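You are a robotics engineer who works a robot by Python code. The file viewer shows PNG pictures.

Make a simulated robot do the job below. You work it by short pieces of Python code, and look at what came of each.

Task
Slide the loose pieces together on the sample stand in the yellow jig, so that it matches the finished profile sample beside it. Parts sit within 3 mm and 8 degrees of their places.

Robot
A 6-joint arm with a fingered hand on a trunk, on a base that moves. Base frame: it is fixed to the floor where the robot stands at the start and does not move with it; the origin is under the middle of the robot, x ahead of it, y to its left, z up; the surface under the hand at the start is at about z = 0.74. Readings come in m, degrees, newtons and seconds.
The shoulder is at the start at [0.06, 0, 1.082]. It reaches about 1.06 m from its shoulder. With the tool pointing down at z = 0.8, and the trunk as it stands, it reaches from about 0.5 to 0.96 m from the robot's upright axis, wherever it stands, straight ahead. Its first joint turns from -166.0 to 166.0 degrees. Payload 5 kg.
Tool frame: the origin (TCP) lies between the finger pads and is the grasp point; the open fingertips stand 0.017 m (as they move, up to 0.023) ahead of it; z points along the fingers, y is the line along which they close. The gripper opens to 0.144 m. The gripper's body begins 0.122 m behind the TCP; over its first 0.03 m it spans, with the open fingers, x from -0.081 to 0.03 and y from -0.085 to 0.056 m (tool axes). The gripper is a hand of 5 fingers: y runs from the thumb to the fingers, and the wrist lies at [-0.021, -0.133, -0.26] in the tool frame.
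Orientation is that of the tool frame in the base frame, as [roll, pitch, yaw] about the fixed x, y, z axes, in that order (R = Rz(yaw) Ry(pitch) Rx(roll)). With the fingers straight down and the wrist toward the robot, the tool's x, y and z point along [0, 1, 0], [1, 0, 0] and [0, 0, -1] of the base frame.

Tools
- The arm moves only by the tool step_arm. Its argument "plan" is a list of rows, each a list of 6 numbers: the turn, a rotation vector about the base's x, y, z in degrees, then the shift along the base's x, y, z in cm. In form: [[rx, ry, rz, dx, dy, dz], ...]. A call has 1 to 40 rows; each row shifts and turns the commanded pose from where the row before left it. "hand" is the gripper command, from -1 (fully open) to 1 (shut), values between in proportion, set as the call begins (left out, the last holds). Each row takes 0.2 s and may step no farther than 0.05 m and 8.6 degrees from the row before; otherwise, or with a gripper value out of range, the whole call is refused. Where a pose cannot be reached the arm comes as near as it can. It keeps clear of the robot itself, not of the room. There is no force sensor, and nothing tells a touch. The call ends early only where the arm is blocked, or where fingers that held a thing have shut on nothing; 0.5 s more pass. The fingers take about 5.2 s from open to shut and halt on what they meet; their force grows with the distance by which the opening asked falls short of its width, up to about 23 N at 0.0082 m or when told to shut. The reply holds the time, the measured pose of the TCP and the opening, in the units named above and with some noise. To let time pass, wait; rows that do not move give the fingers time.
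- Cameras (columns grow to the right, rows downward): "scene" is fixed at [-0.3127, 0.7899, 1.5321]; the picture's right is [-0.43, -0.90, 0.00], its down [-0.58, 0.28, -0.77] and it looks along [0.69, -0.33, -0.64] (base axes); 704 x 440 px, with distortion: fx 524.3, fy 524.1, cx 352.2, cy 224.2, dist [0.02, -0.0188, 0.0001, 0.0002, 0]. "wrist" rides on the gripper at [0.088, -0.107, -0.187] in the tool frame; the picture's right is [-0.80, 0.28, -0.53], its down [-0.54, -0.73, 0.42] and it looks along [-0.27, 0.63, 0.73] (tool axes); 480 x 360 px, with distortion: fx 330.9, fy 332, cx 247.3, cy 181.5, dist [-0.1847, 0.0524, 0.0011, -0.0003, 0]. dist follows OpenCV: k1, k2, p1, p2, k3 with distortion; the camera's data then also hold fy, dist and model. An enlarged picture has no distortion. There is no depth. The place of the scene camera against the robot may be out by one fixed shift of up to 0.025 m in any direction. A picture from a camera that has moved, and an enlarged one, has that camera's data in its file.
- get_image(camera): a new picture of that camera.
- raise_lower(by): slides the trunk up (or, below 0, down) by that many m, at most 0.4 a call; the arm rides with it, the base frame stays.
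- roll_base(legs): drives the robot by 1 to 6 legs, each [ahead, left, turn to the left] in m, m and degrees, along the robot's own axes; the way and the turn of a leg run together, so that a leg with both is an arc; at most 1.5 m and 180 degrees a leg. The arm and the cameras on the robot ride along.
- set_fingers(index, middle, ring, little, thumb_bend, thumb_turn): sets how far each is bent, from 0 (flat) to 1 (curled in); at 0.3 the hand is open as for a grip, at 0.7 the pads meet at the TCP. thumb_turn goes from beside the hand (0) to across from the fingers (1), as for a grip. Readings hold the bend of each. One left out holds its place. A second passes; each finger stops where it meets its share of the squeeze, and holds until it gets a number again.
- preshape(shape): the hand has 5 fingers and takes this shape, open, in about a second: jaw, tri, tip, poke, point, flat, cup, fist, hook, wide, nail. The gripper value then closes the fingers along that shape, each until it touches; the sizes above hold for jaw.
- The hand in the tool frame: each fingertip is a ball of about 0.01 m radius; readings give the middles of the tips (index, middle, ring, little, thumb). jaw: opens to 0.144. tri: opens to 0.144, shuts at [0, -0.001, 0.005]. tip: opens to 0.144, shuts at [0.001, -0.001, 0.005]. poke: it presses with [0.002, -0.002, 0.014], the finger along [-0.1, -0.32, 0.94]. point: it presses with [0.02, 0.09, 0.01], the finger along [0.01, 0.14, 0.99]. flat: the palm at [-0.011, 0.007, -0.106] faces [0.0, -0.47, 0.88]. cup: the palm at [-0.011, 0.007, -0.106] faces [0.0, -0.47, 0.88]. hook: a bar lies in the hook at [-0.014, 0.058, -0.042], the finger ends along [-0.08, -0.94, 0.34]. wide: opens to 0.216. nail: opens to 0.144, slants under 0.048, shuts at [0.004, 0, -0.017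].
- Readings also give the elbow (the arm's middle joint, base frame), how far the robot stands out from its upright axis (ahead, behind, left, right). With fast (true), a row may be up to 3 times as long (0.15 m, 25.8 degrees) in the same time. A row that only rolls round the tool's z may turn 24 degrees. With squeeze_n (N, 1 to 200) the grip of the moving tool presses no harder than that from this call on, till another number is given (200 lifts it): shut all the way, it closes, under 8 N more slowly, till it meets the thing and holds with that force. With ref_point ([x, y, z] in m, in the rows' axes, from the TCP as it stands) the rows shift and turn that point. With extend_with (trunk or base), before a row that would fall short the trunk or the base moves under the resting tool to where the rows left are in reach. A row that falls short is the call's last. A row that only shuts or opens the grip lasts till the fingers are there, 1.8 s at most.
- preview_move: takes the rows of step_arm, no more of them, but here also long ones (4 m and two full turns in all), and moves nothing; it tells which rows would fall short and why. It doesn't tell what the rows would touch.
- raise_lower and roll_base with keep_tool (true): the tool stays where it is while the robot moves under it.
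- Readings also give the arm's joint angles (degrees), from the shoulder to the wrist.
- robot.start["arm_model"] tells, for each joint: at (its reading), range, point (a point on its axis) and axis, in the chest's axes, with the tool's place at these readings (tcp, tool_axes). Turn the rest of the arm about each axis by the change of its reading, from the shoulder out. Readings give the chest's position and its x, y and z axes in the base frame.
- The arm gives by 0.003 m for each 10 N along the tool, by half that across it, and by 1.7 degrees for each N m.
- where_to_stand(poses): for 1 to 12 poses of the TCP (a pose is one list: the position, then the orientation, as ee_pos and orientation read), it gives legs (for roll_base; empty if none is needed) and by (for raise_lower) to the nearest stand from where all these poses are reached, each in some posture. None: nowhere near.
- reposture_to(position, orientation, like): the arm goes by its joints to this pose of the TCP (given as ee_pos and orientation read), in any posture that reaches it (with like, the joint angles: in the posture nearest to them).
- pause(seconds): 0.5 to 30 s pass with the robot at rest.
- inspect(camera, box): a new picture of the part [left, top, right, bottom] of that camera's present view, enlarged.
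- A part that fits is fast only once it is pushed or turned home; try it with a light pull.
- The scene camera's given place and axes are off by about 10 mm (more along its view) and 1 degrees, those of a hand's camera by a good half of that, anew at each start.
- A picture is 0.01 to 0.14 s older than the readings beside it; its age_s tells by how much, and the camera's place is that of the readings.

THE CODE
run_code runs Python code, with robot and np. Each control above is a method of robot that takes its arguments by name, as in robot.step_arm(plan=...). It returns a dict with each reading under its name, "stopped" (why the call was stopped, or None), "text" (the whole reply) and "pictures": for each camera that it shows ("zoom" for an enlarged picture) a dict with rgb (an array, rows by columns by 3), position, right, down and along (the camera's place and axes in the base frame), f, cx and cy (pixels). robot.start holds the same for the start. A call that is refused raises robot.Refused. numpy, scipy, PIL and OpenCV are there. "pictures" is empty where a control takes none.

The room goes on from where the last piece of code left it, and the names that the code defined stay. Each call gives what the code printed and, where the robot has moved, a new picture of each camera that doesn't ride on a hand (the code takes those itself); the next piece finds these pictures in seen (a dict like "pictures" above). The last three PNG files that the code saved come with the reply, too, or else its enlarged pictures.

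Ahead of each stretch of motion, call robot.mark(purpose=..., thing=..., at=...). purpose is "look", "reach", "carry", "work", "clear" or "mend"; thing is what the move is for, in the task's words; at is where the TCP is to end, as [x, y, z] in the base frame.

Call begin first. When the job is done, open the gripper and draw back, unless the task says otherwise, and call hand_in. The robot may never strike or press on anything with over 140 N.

Request:
begin()

```text
The code runs in /workdir/runs/start0.
time_s: 0.0
ee_pos: [0.5161, 0.0972, 1.0379]
orientation: [-180.0, 0.1, 90.0]
grip_width: 0.1435
shape: jaw
bend: [0.3, 0.3, 0.3, 0.3, 0.3, 0.97]
fingertips: [[0.0088, 0.0806, 0.005], [-0.0158, 0.0822, 0.0068], [-0.0387, 0.0828, -0.0001], [-0.0618, 0.0801, -0.0261], [-0.0002, -0.0834, 0.0029]]
joint angles: [-13.2, -15.8, 0.0, 130.2, -24.8, 35.1, 15.3]
elbow: [0.0027, -0.0084, 1.4334]
trunk travel left (down, up): [-0.491, 0.099]
robot x, y, heading: [0.0001, 0.0025, 0.0]
stands out: [0.624, 0.319, 0.319, 0.319]
chest position: [0.0003, 0.0004, 1.0818]
chest axes: [[1.0, 0.0, -0.0004], [0.0, 1.0, -0.0006], [0.0004, 0.0006, 1.0]]
at 0 s; pictures: scene
```

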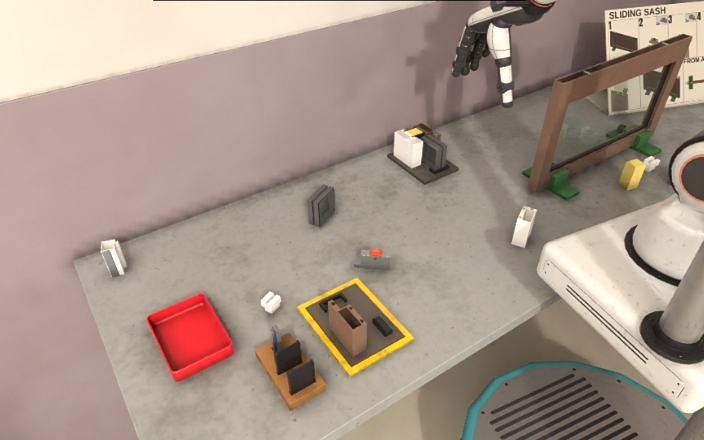

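```python
from PIL import Image
import os
print(os.getcwd())
print({k:(v if k not in('pictures',) else None) for k,v in robot.start.items()})
def save(p,name,scale=1):
    im=Image.fromarray(p['rgb'].astype(np.uint8))
    if scale!=1: im=im.resize((int(im.width*scale),int(im.height*scale)),Image.LANCZOS)
    im.save(name)
Z={}
for n,b in dict(jig=[285,265,425,385],sample=[375,110,475,195],sign=[590,0,704,120]).items():
    r=robot.inspect(camera='scene',box=b)
    Z[n]=r['pictures']['zoom']; save(Z[n],n+'.png')
    print({k:v for k,v in Z[n].items() if k!='rgb'},Z[n]['rgb'].shape)
```

```text
/workdir/runs/start0
{'stopped': None, 'text': 'time_s: 0.0\nee_pos: [0.5161, 0.0972, 1.0379]\norientation: [-180.0, 0.1, 90.0]\ngrip_width: 0.1435\nshape: jaw\nbend: [0.3, 0.3, 0.3, 0.3, 0.3, 0.97]\nfingertips: [[0.0088, 0.0806, 0.005], [-0.0158, 0.0822, 0.0068], [-0.0387, 0.0828, -0.0001], [-0.0618, 0.0801, -0.0261], [-0.0002, -0.0834, 0.0029]]\njoint angles: [-13.2, -15.8, 0.0, 130.2, -24.8, 35.1, 15.3]\nelbow: [0.0027, -0.0084, 1.4334]\ntrunk travel left (down, up): [-0.491, 0.099]\nrobot x, y, heading: [0.0001, 0.0025, 0.0]\nstands out: [0.624, 0.319, 0.319, 0.319]\nchest position: [0.0003, 0.0004, 1.0818]\nchest axes: [[1.0, 0.0, -0.0004], [0.0, 1.0, -0.0006], [0.0004, 0.0006, 1.0]]', 'time_s': 0.0, 'ee_pos': [0.5161, 0.0972, 1.0379], 'orientation': [-180.0, 0.1, 90.0], 'grip_width': 0.1435, 'shape': 'jaw', 'bend': [0.3, 0.3, 0.3, 0.3, 0.3, 0.97], 'fingertips': [[0.0088, 0.0806, 0.005], [-0.0158, 0.0822, 0.0068], [-0.0387, 0.0828, -0.0001], [-0.0618, 0.0801, -0.0261], [-0.0002, -0.0834, 0.0029]], 'joint angles': [-13.2, -15.8, 0.0, 130.2, -24.8, 35.1, 15.3], 'elbow': [0.0027, -0.0084, 1.4334], 'trunk travel left (down, up)': [-0.491, 0.099], 'robot x, y, heading': [0.0001, 0.0025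, 0.0], 'stands out': [0.624, 0.319, 0.319, 0.319], 'chest position': [0.0003, 0.0004, 1.0818], 'chest axes': [[1.0, 0.0, -0.0004], [0.0, 1.0, -0.0006], [0.0004, 0.0006, 1.0]], 'pictures': None, 'arm_model': {'at': [-13.17, -15.83, 0.0, 130.23, -24.76, 35.1, 15.3], 'range': [[-164.0, 164.0], [-84.0, 118.0], [0.0, 0.0], [2.0, 147.0], [-164.0, 164.0], [-164.0, 164.0], [-172.0, 172.0]], 'point': [[0.0597, -0.0005, -0.1714], [0.0596, -0.0006, 0.0003], [0.0314, -0.0073, 0.1023], [0.0022, -0.0142, 0.3512], [0.1344, 0.0167, 0.3327], [0.3818, 0.0746, 0.2175], [0.4239, 0.0747, 0.1616]], 'axis': [[0.0004, 0.0006, -1.0], [-0.2278, 0.9737, 0.0005], [0.0, 0.0, 0.0], [-0.2278, 0.9737, 0.0005], [0.8868, 0.2077, -0.4128], [0.1187, 0.8356, -0.5364], [0.6021, 0.0005, -0.7984]], 'slides': [False, False, False, False, False, False, False], 'tcp': [0.5152, 0.0961, -0.0426], 'tool_axes': [[-0.0001, 1.0, 0.0006], [1.0, 0.0001, 0.0004], [0.0004, 0.0006, -1.0]]}}
{'position': array([-0.3127,  0.7899,  1.5321]), 'right': array([-0.4299, -0.9029,  0.    ]), 'down': array([-0.5794,  0.2758, -0.767 ]), 'along': array([ 0.6925, -0.3297, -0.6417]), 'f': 1933.2, 'cx': 341.6, 'cy': -150.5, 'age_s': 0.023} (442, 704, 3)
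{'position': array([-0.3127,  0.7899,  1.5321]), 'right': array([-0.4299, -0.9029,  0.    ]), 'down': array([-0.5794,  0.2758, -0.767 ]), 'along': array([ 0.6925, -0.3297, -0.6417]), 'f': 2727.5, 'cx': -26.3, 'cy': 593.5, 'age_s': 0.023} (442, 704, 3)
{'position': array([-0.3127,  0.7899,  1.5321]), 'right': array([-0.4299, -0.9029,  0.    ]), 'down': array([-0.5794,  0.2758, -0.767 ]), 'along': array([ 0.6925, -0.3297, -0.6417]), 'f': 1937.1, 'cx': -611.6, 'cy': 824.5, 'age_s': 0.023} (442, 704, 3)
at 0 s; pictures: jig.png, sample.png, sign.png
```

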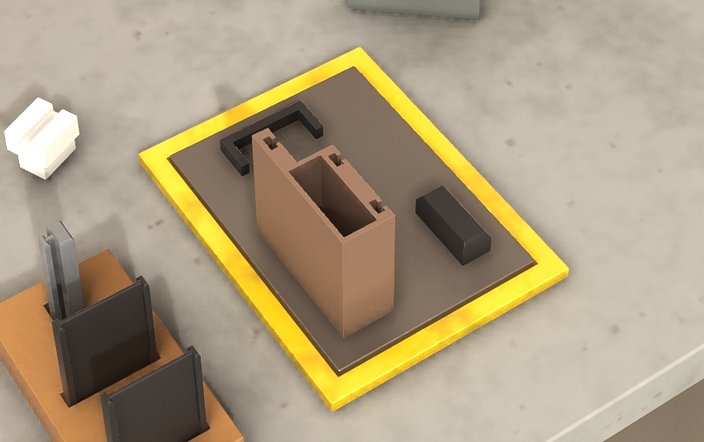

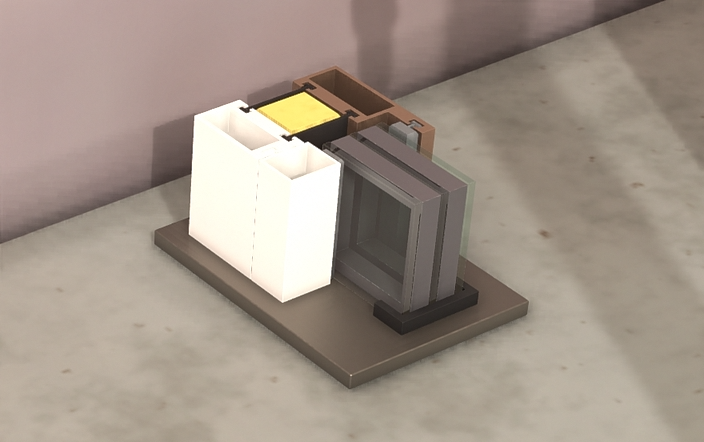

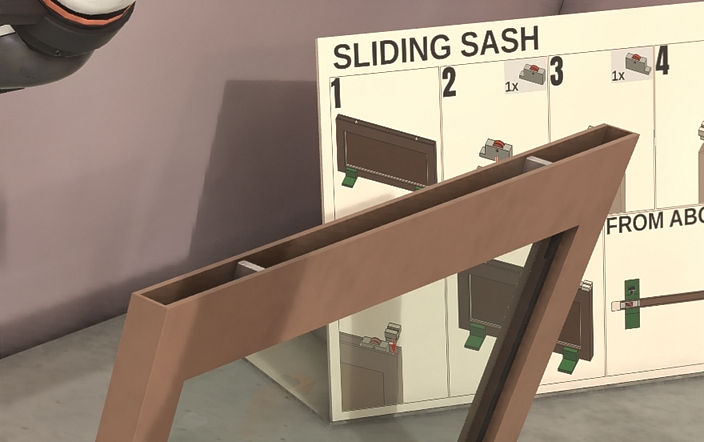

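```python
def zoom(n,b,cam='scene',scale=1):
    r=robot.inspect(camera=cam,box=b)
    Z[n]=r['pictures']['zoom']; save(Z[n],n+'.png',scale)
    print(n,{k:v for k,v in Z[n].items() if k in('f','cx','cy')},Z[n]['rgb'].shape)
    return Z[n]
zoom('rack',[245,315,335,410],scale=2)
zoom('sampletop',[390,118,455,168],scale=2)
zoom('jigtop',[315,288,385,350],scale=2)
```

```text
rack {'f': 2443.4, 'cx': 641.3, 'cy': -422.8} (442, 704, 3)
sampletop {'f': 4629.8, 'cx': -268.3, 'cy': 937.4} (442, 704, 3)
jigtop {'f': 3740.1, 'cx': 367.7, 'cy': -455.0} (442, 704, 3)
at 0 s; pictures: rack.png, sampletop.png, jigtop.png
```

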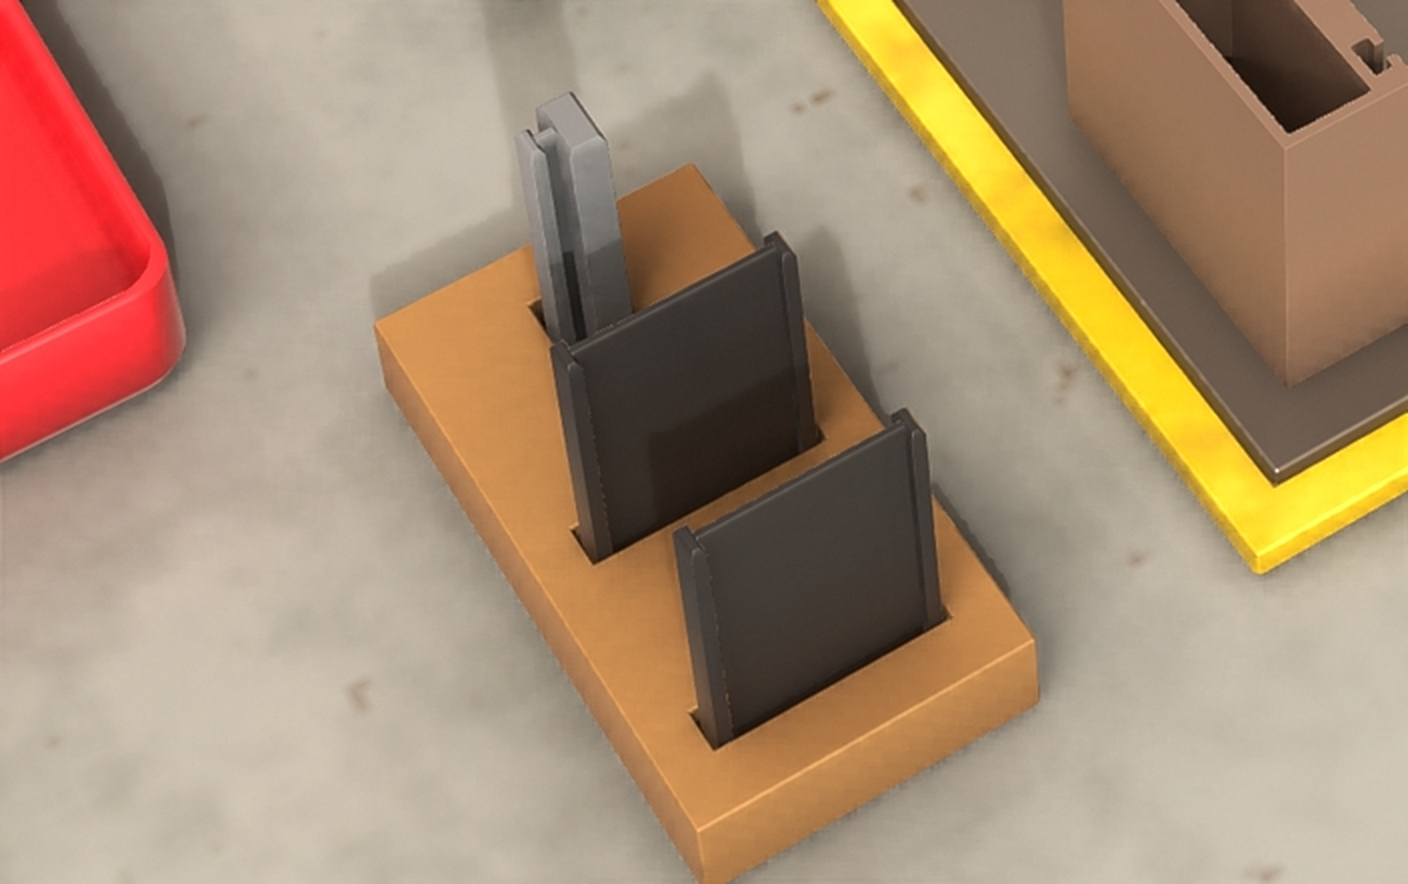

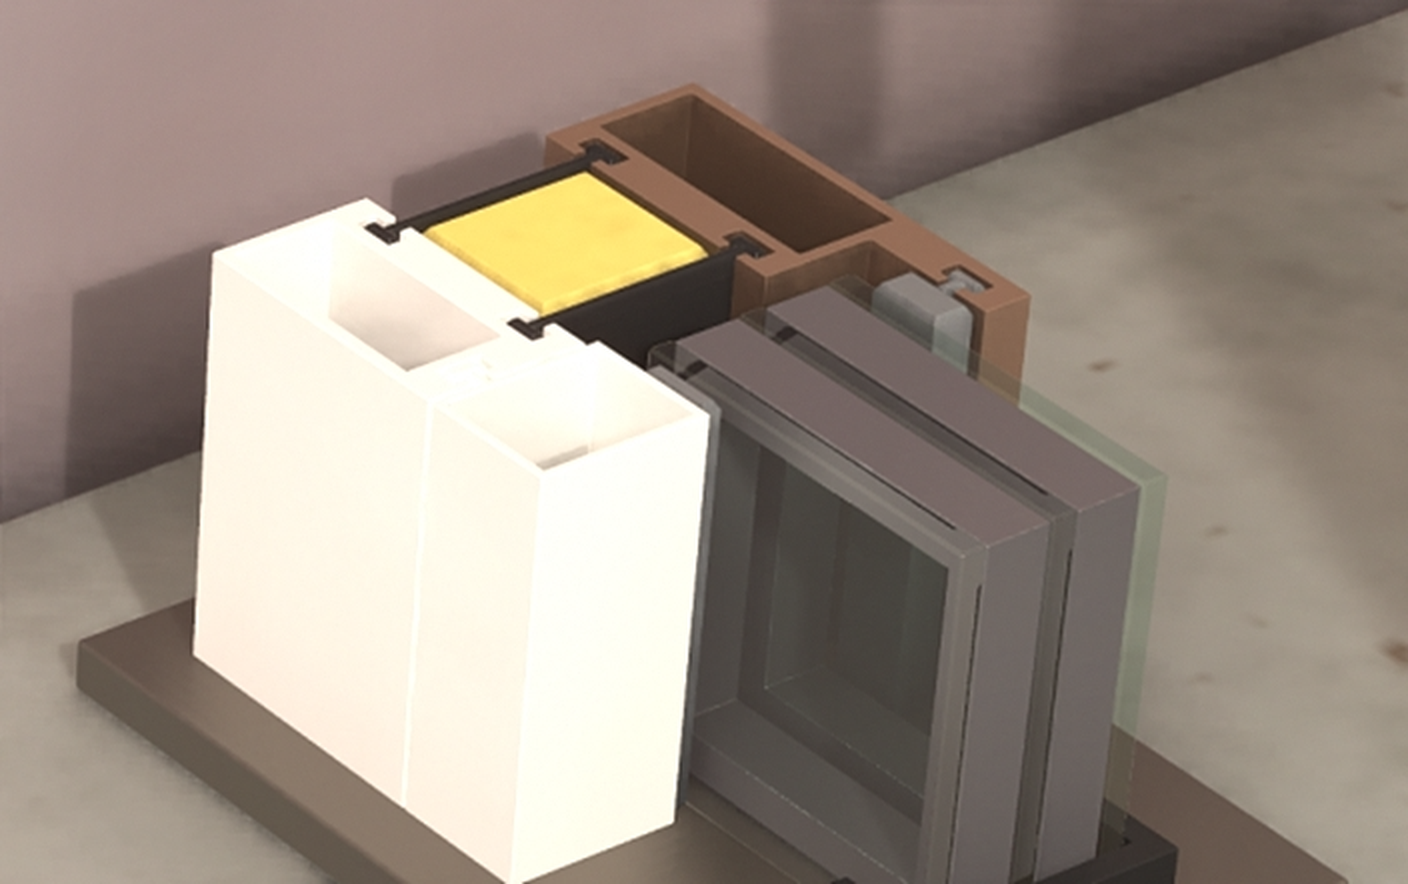

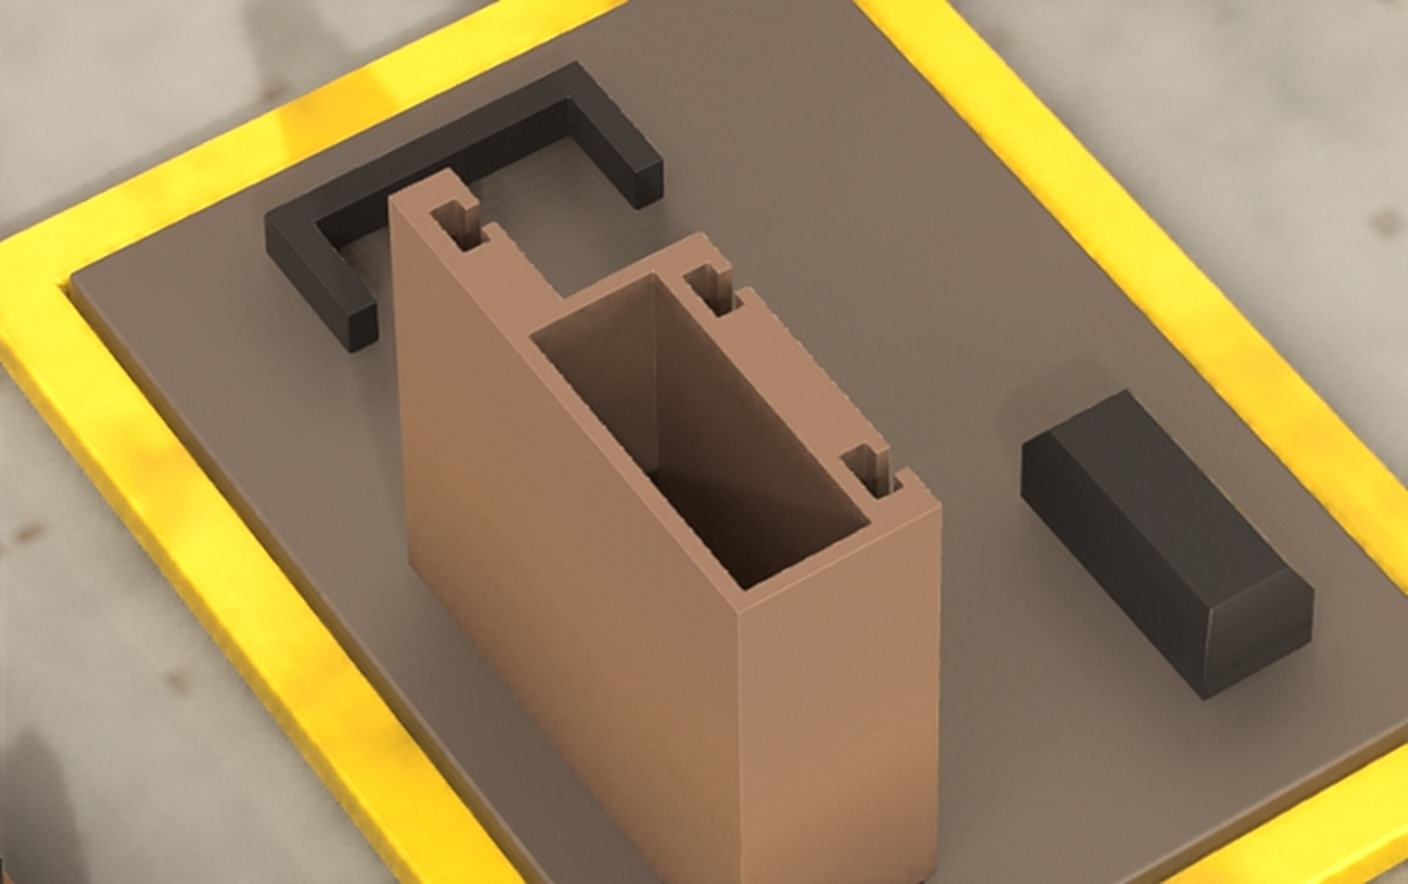

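```python
zoom('white1',[85,232,145,282],scale=1.5)
zoom('glass',[292,180,352,232],scale=1.5)
zoom('white2',[495,200,555,252],scale=1.5)
```

```text
white1 {'f': 4637.2, 'cx': 2443.3, 'cy': -68.8} (442, 704, 3)
glass {'f': 4456.6, 'cx': 608.5, 'cy': 375.5} (442, 704, 3)
white2 {'f': 4456.6, 'cx': -1113.5, 'cy': 205.6} (442, 704, 3)
at 0 s; pictures: white1.png, glass.png, white2.png
```

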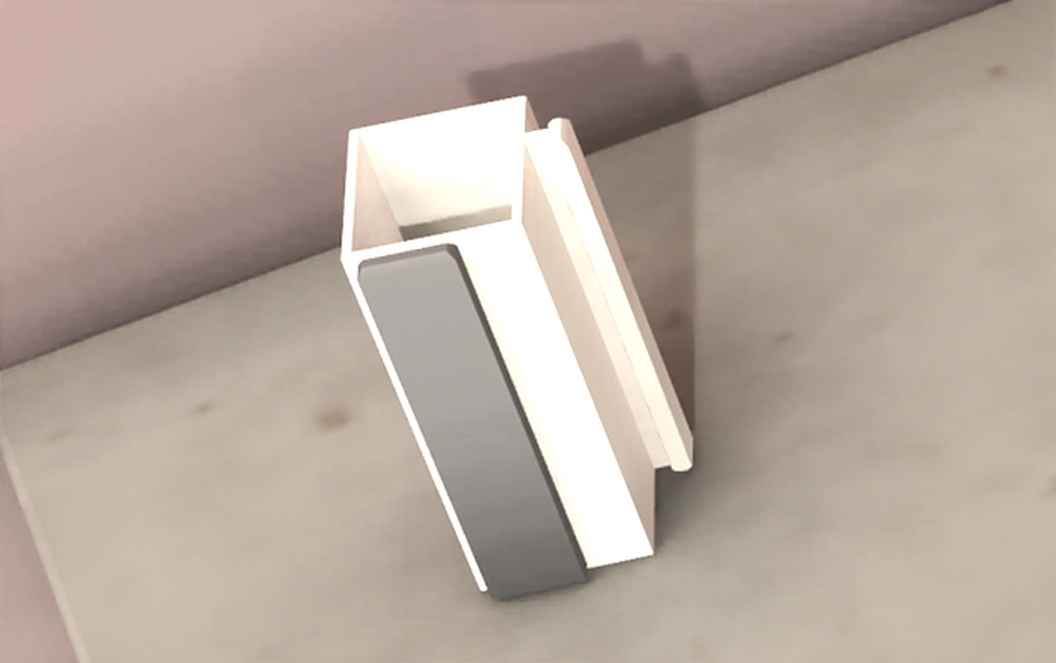

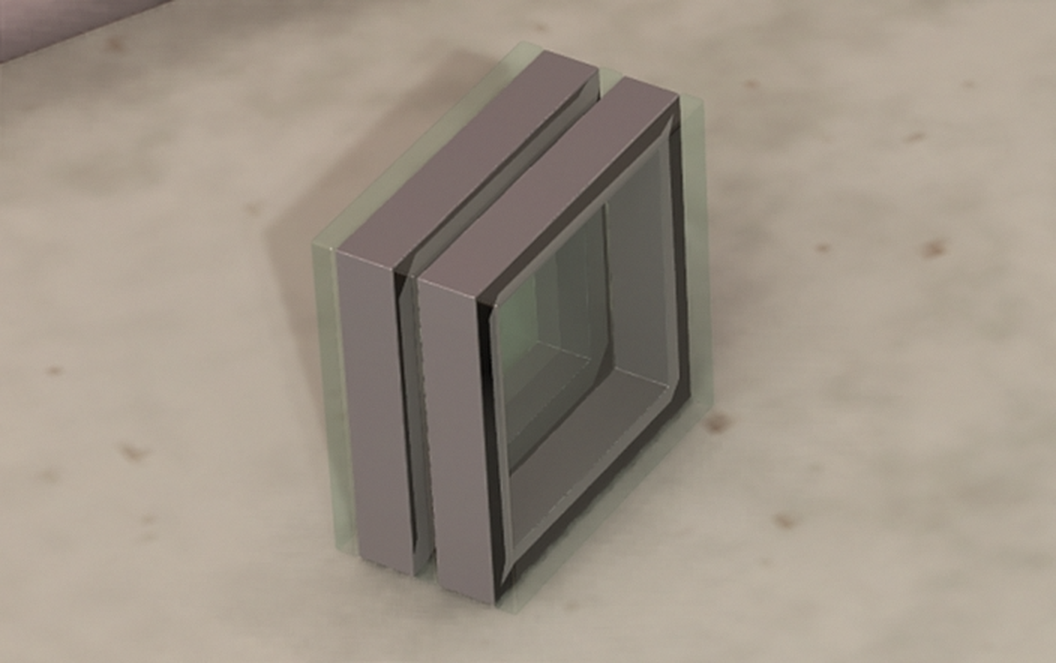

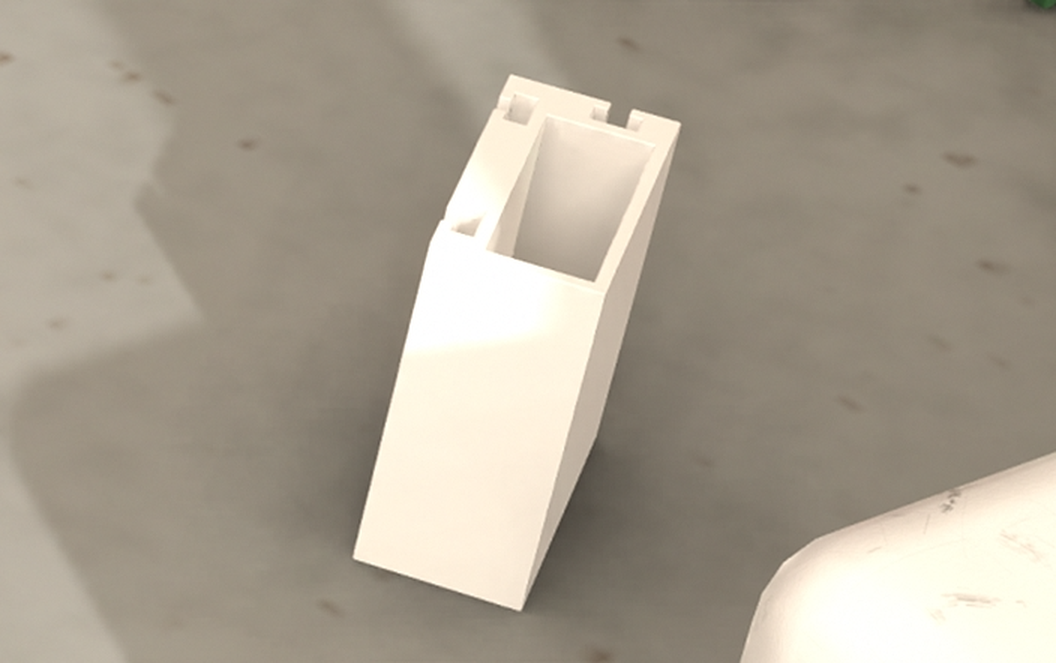

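```python
zoom('foam',[605,145,675,197],scale=1.5)
zoom('roller',[345,238,405,280],scale=1.5)
r=robot.get_image(camera='wrist'); W0=r['pictures']['wrist']; save(W0,'w0.png',2)
print({k:v for k,v in W0.items() if k!='rgb'})
```

```text
foam {'f': 4470.6, 'cx': -2090.3, 'cy': 672.6} (442, 704, 3)
roller {'f': 5512.9, 'cx': 112.4, 'cy': -145.6} (442, 704, 3)
{'position': array([0.4078, 0.1854, 1.2253]), 'right': array([ 0.2839, -0.7968,  0.5334]), 'down': array([-0.7257, -0.5421, -0.4237]), 'along': array([ 0.6268, -0.2668, -0.7321]), 'f': 330.9, 'cx': 247.3, 'cy': 181.5, 'fy': 332.0, 'dist': array([-0.1847,  0.0524,  0.0011, -0.0003,  0.    ]), 'model': 'radial', 'age_s': 0.043}
at 0 s; pictures: foam.png, roller.png, w0.png
```

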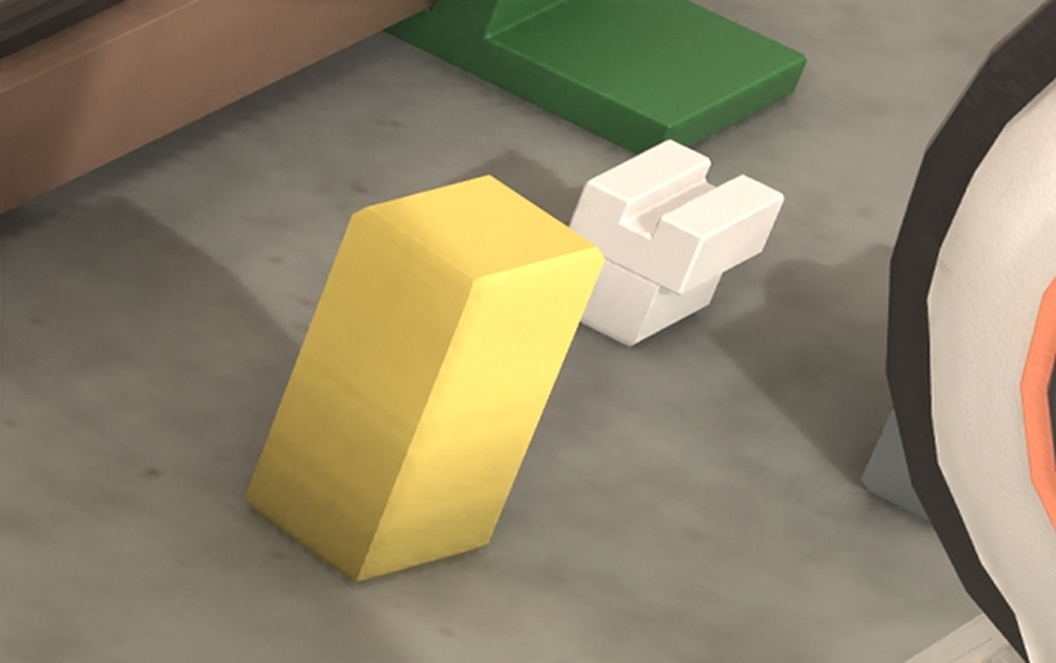

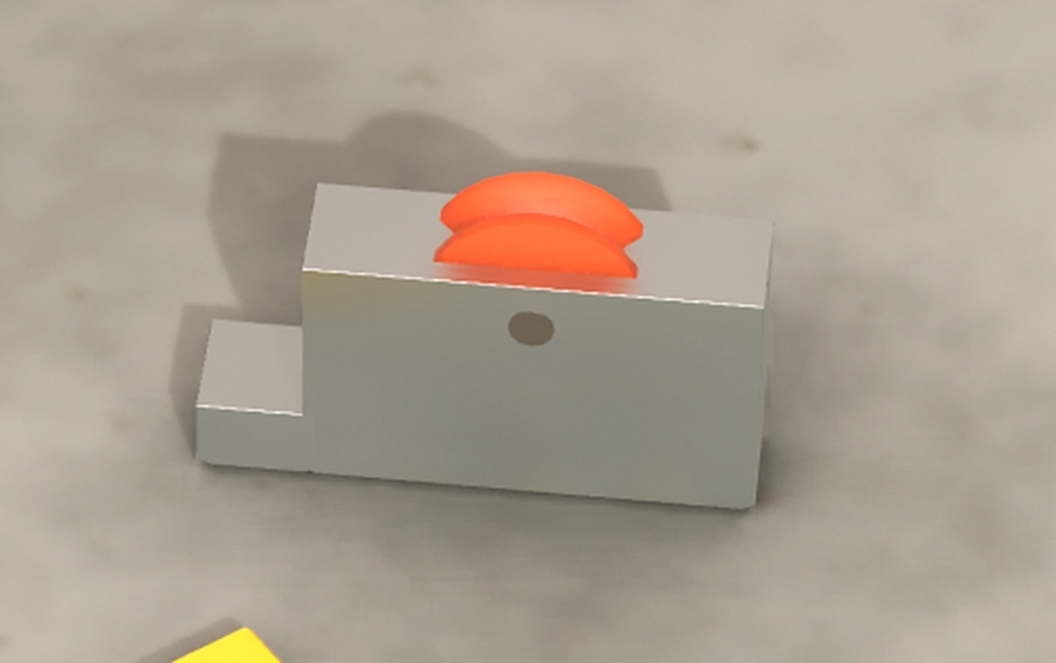

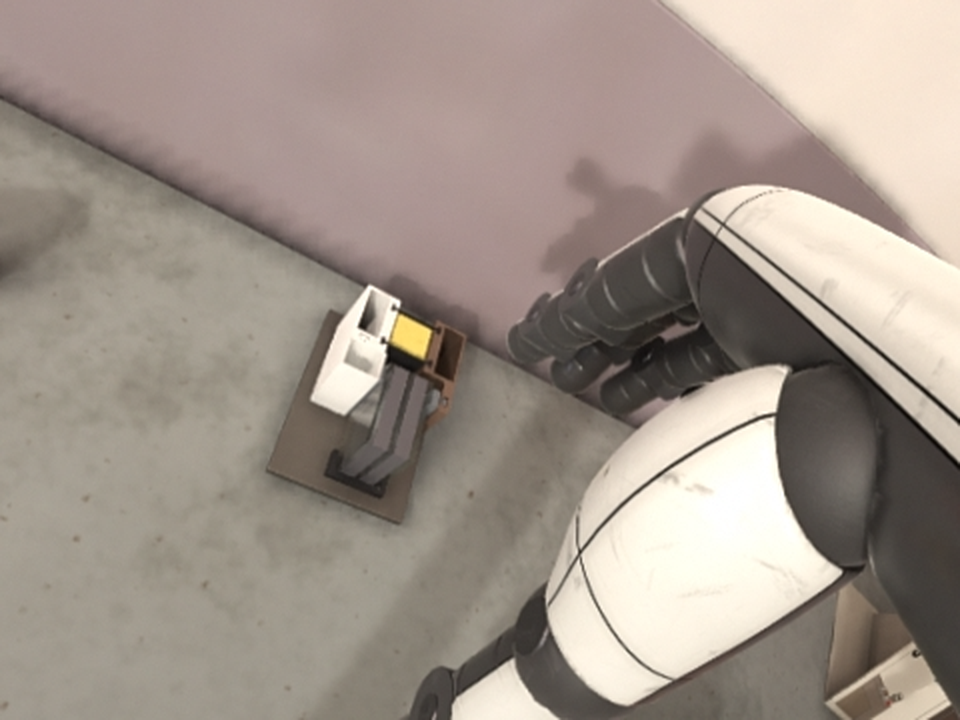

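```python
zoom('wsample',[125,135,245,265],cam='wrist',scale=2)
zoom('wsampletop',[165,138,240,195],cam='wrist',scale=3)
zoom('wsampletop2',[160,170,240,230],cam='wrist',scale=3)
```

```text
wsample {'f': 884.5, 'cx': 412.6, 'cy': 127.7} (358, 480, 3)
wsampletop {'f': 2058.9, 'cx': 522.4, 'cy': 274.0} (358, 480, 3)
wsampletop2 {'f': 1948.5, 'cx': 522.6, 'cy': 68.8} (358, 480, 3)
at 0 s; pictures: wsample.png, wsampletop.png, wsampletop2.png
```

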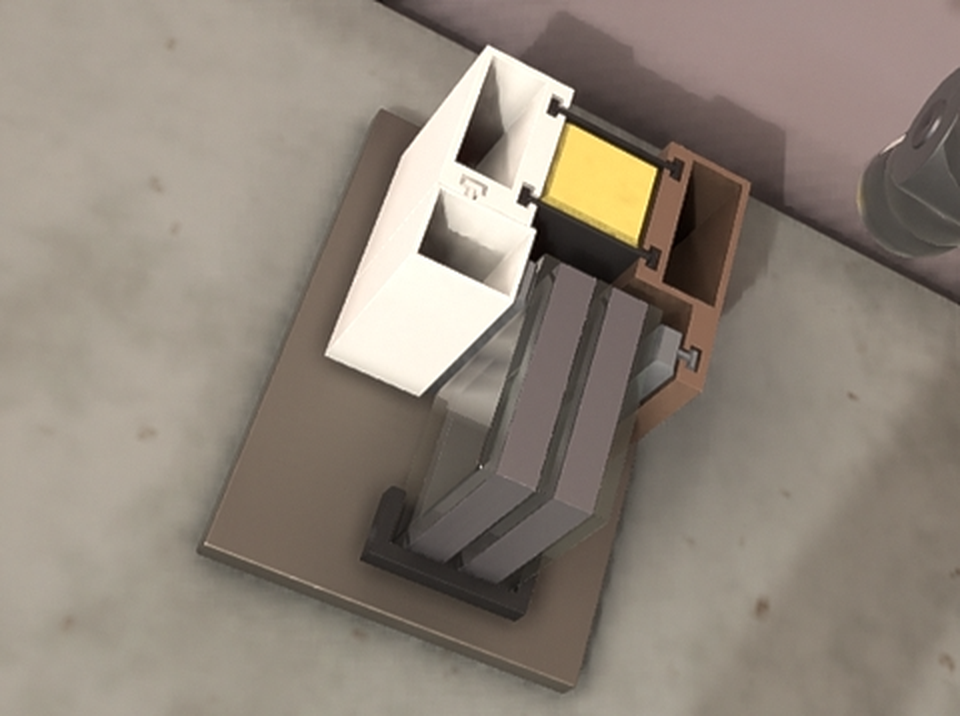

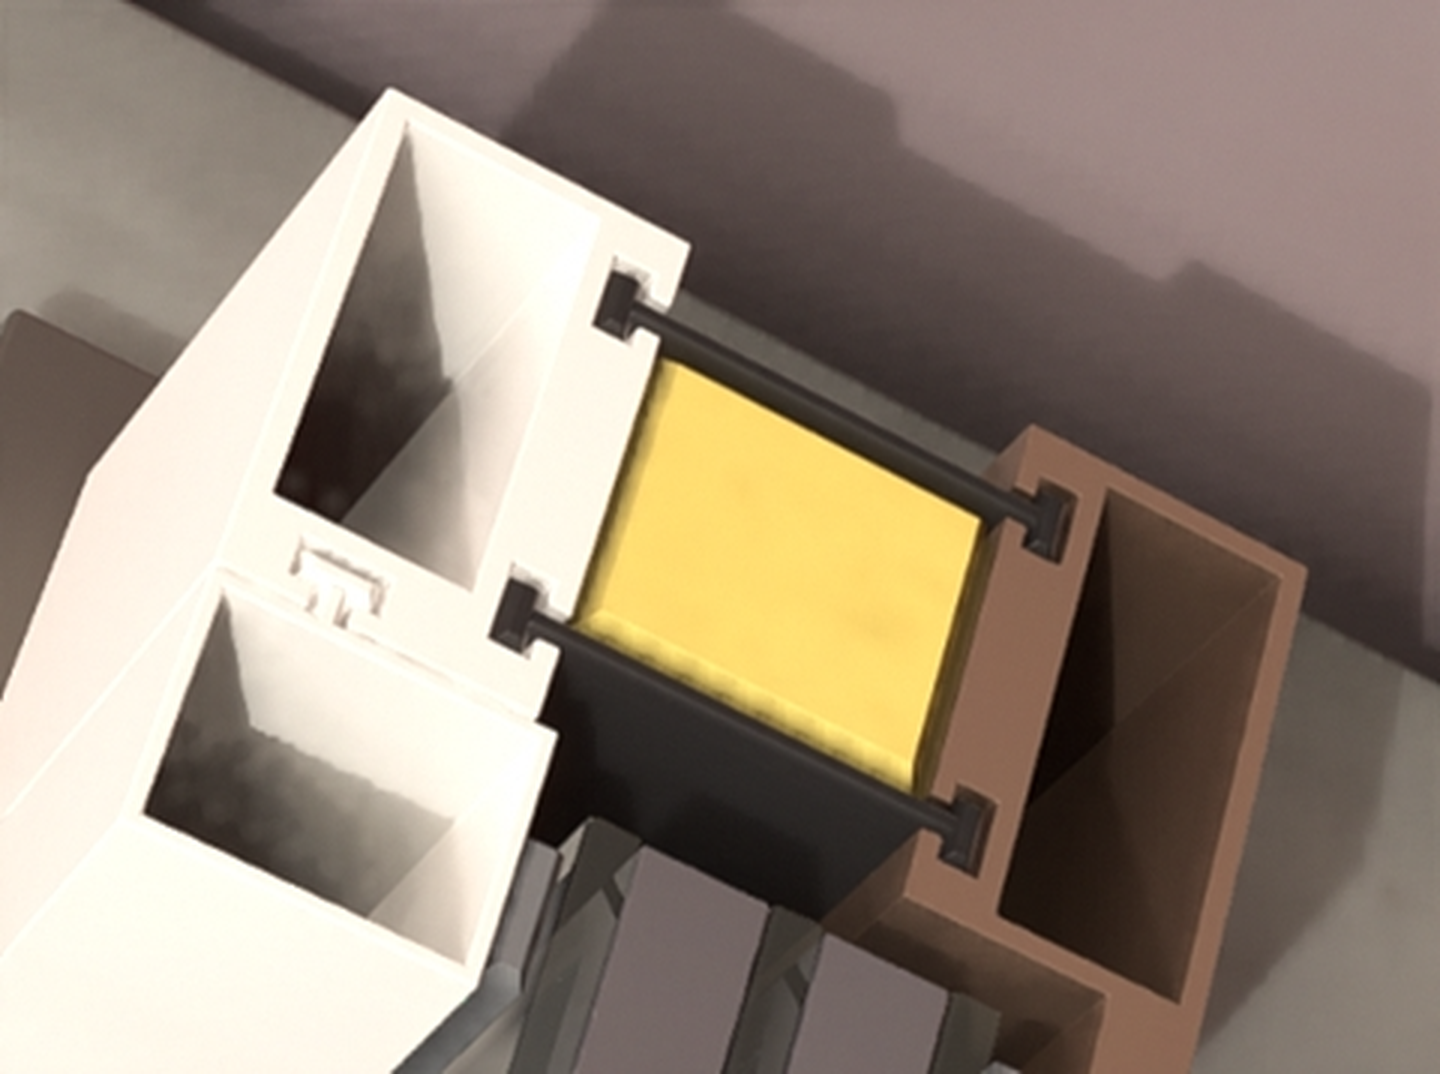

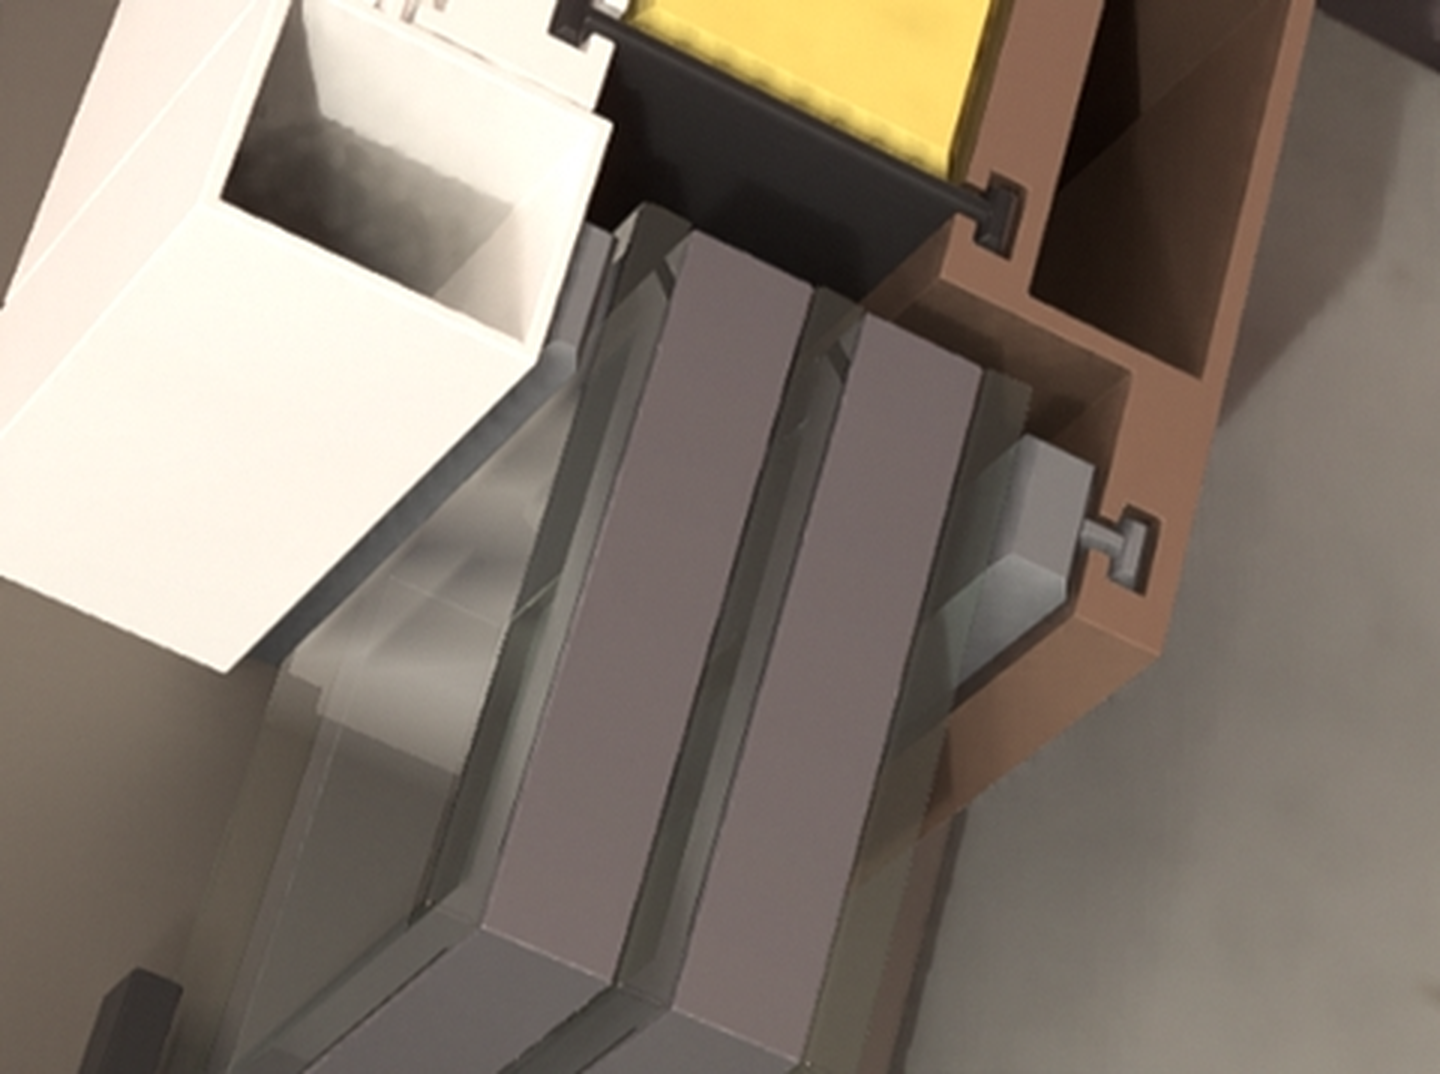

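```python
from scipy.spatial.transform import Rotation as Rot
from scipy.optimize import least_squares
import cv2, pickle
np.set_printoptions(precision=4,suppress=True,linewidth=160)
def camR(p):
    M=np.stack([p['right'],p['down'],p['along']],1).astype(float)
    U,_,Vt=np.linalg.svd(M); return U@Vt
def ray(p,u,v,s=1):
    u=(u+0.5)/s-0.5; v=(v+0.5)/s-0.5
    d=camR(p)@np.array([(u-p['cx'])/p['f'],(v-p['cy'])/p.get('fy',p['f']),1])
    return np.array(p['position'],float),d/np.linalg.norm(d)
def onz(p,u,v,z,s=1):
    o,d=ray(p,u,v,s); return o+d*(z-o[2])/d[2]
def tri(rays):
    A=np.zeros((3,3));b=np.zeros(3)
    for o,d in rays:
        M=np.eye(3)-np.outer(d,d);A+=M;b+=M@o
    x=np.linalg.solve(A,b)
    return x,[np.linalg.norm(np.cross(x-o,d)) for o,d in rays]
print('jig outer',[onz(Z['jig'],*uv,0.745) for uv in [(360,47),(139,153),(333,404),(568,269)]])
print('stand',[onz(Z['jig'],*uv,0.748) for uv in [(355,66),(169,157),(339,372),(536,262)]])
# sample triangulation
for a,b in [((213,254),(391,88)),((368,199),(691,244)),((695,85),(1308,569)),((546,135),(1032,424))]:
    print(tri([ray(Z['sampletop'],*a,2),ray(Z['wsampletop'],*b,3)]))
for a,b in [((351,376),(203,543)),((528,301),(574,683))]:
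    print(tri([ray(Z['sample'],*a,1),ray(Z['wsample'],*b,2)]))
print('bead',[onz(Z['white1'],*uv,0.74,1.5) for uv in [(484,590),(654,553)]])
print('glass',[onz(Z['glass'],*uv,0.74,1.5) for uv in [(336,549),(515,614),(715,408)]])
print('white',[onz(Z['white2'],*uv,0.74,1.5) for uv in [(354,557),(522,610),(597,438)]])
print('foam',[onz(Z['foam'],*uv,0.74,1.5) for uv in [(247,499),(358,581),(490,544)]])
print('rack',[onz(Z['rack'],*uv,0.755,2) for uv in [(375,323),(694,164),(1035,640),(700,828)]])
```

```text
jig outer [array([0.3751, 0.4509, 0.745 ]), array([0.3551, 0.5918, 0.745 ]), array([0.1698, 0.5647, 0.745 ]), array([0.1903, 0.4241, 0.745 ])]
stand [array([0.3605, 0.4611, 0.748 ]), array([0.3431, 0.5792, 0.748 ]), array([0.1828, 0.5554, 0.748 ]), array([0.1991, 0.4378, 0.748 ])]
(array([0.7467, 0.1599, 0.8234]), [np.float64(0.0006796611975101725), np.float64(0.0006796611975102569)])
(array([0.7493, 0.132 , 0.8249]), [np.float64(0.0003053890533003175), np.float64(0.00030538905330011295)])
(array([0.7554, 0.0713, 0.8273]), [np.float64(0.00040546451091668956), np.float64(0.0004054645109165161)])
(array([0.7526, 0.0991, 0.8264]), [np.float64(7.989407202779519e-05), np.float64(7.989407202771463e-05)])
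(array([0.6033, 0.1488, 0.7504]), [np.float64(0.0013634669934384286), np.float64(0.001363466993438378)])
(array([0.6193, 0.0356, 0.7526]), [np.float64(0.0029649745205145633), np.float64(0.002964974520514512)])
bead [array([0.6043, 0.912 , 0.74  ]), array([0.6013, 0.8866, 0.74  ])]
glass [array([0.5918, 0.4776, 0.74  ]), array([0.5604, 0.4549, 0.74  ]), array([0.5998, 0.3971, 0.74  ])]
white [array([0.3265, 0.0892, 0.74  ]), array([0.3027, 0.0715, 0.74  ]), array([0.3334, 0.0291, 0.74  ])]
foam [array([ 0.3931, -0.3047,  0.74  ]), array([ 0.3629, -0.3028,  0.74  ]), array([ 0.3607, -0.3366,  0.74  ])]
rack [array([0.2844, 0.6995, 0.755 ]), array([0.294 , 0.6307, 0.755 ]), array([0.1654, 0.6122, 0.755 ]), array([0.156 , 0.6803, 0.755 ])]
at 0 s; pictures: none, as the robot has not moved
```

```python
from PIL import ImageDraw
def proj(p,X):
    X=np.atleast_2d(X); c=(X-np.array(p['position']))@camR(p)
    return np.stack([p['f']*c[:,0]/c[:,2]+p['cx'],p.get('fy',p['f'])*c[:,1]/c[:,2]+p['cy']],1)
def rectify(p,org,yaw,ar,br,res,name=None,grid=5,gam=1):
    a=np.arange(ar[0],ar[1],res);b=np.arange(br[1],br[0],-res)
    A,B=np.meshgrid(a,b);c,s=np.cos(np.radians(yaw)),np.sin(np.radians(yaw))
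    X=np.stack([org[0]+(c*A-s*B)/1e3,org[1]+(s*A+c*B)/1e3,org[2]+0*A],-1)
    uv=proj(p,X.reshape(-1,3)).reshape(A.shape+(2,)).astype(np.float32)
    im=cv2.remap(p['rgb'].astype(np.uint8),uv[...,0],uv[...,1],cv2.INTER_CUBIC)
    im=(255*(im/255.)**gam).astype(np.uint8)
    I=Image.fromarray(im);d=ImageDraw.Draw(I,'RGBA')
    for x in np.arange(np.ceil(ar[0]/grid)*grid,ar[1],grid):
        u=(x-ar[0])/res;d.line([(u,0),(u,I.height)],fill=(0,120,255,70));d.text((u+2,2),'%g'%x,fill=(0,0,255,255))
    for y in np.arange(np.ceil(br[0]/grid)*grid,br[1],grid):
        v=(br[1]-y)/res;d.line([(0,v),(I.width,v)],fill=(0,120,255,70));d.text((2,v+2),'%g'%y,fill=(0,0,255,255))
    if name:I.save(name)
    return I
zt=0.821
p=Z['wsampletop']
o=onz(p,1308,569,zt,3);w=onz(p,391,88,zt,3);print(o,w,np.linalg.norm(o-w),np.degrees(np.arctan2(*(w-o)[1::-1])))
yw=np.degrees(np.arctan2(*(w-o)[1::-1]))+90
zoom('wsall',[160,138,240,228],cam='wrist')
rectify(Z['wsall'],o,yw,(-5,130),(-97,5),0.1,'r1.png')
rectify(p,o,yw,(-5,80),(-97,5),0.08,'r2.png')
p=Z['jigtop'];o2=onz(p,738,609,zt,2);e=onz(p,389,199,zt,2);y2=np.degrees(np.arctan2(*(e-o2)[1::-1]));print(o2,e,y2)
rectify(p,o2,y2,(-5,85),(-35,5),0.07,'r3.png')
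```

```text
[0.7614 0.0697 0.821 ] [0.7479 0.1594 0.821 ] 0.09066706547558769 98.52113550291494
wsall {'f': 1300.4, 'cx': 428.6, 'cy': 173.4} (358, 480, 3)
[0.1999 0.5456 0.821 ] [0.2772 0.5574 0.821 ] 8.699257780234191
at 0 s; pictures: r1.png, r2.png, r3.png
```

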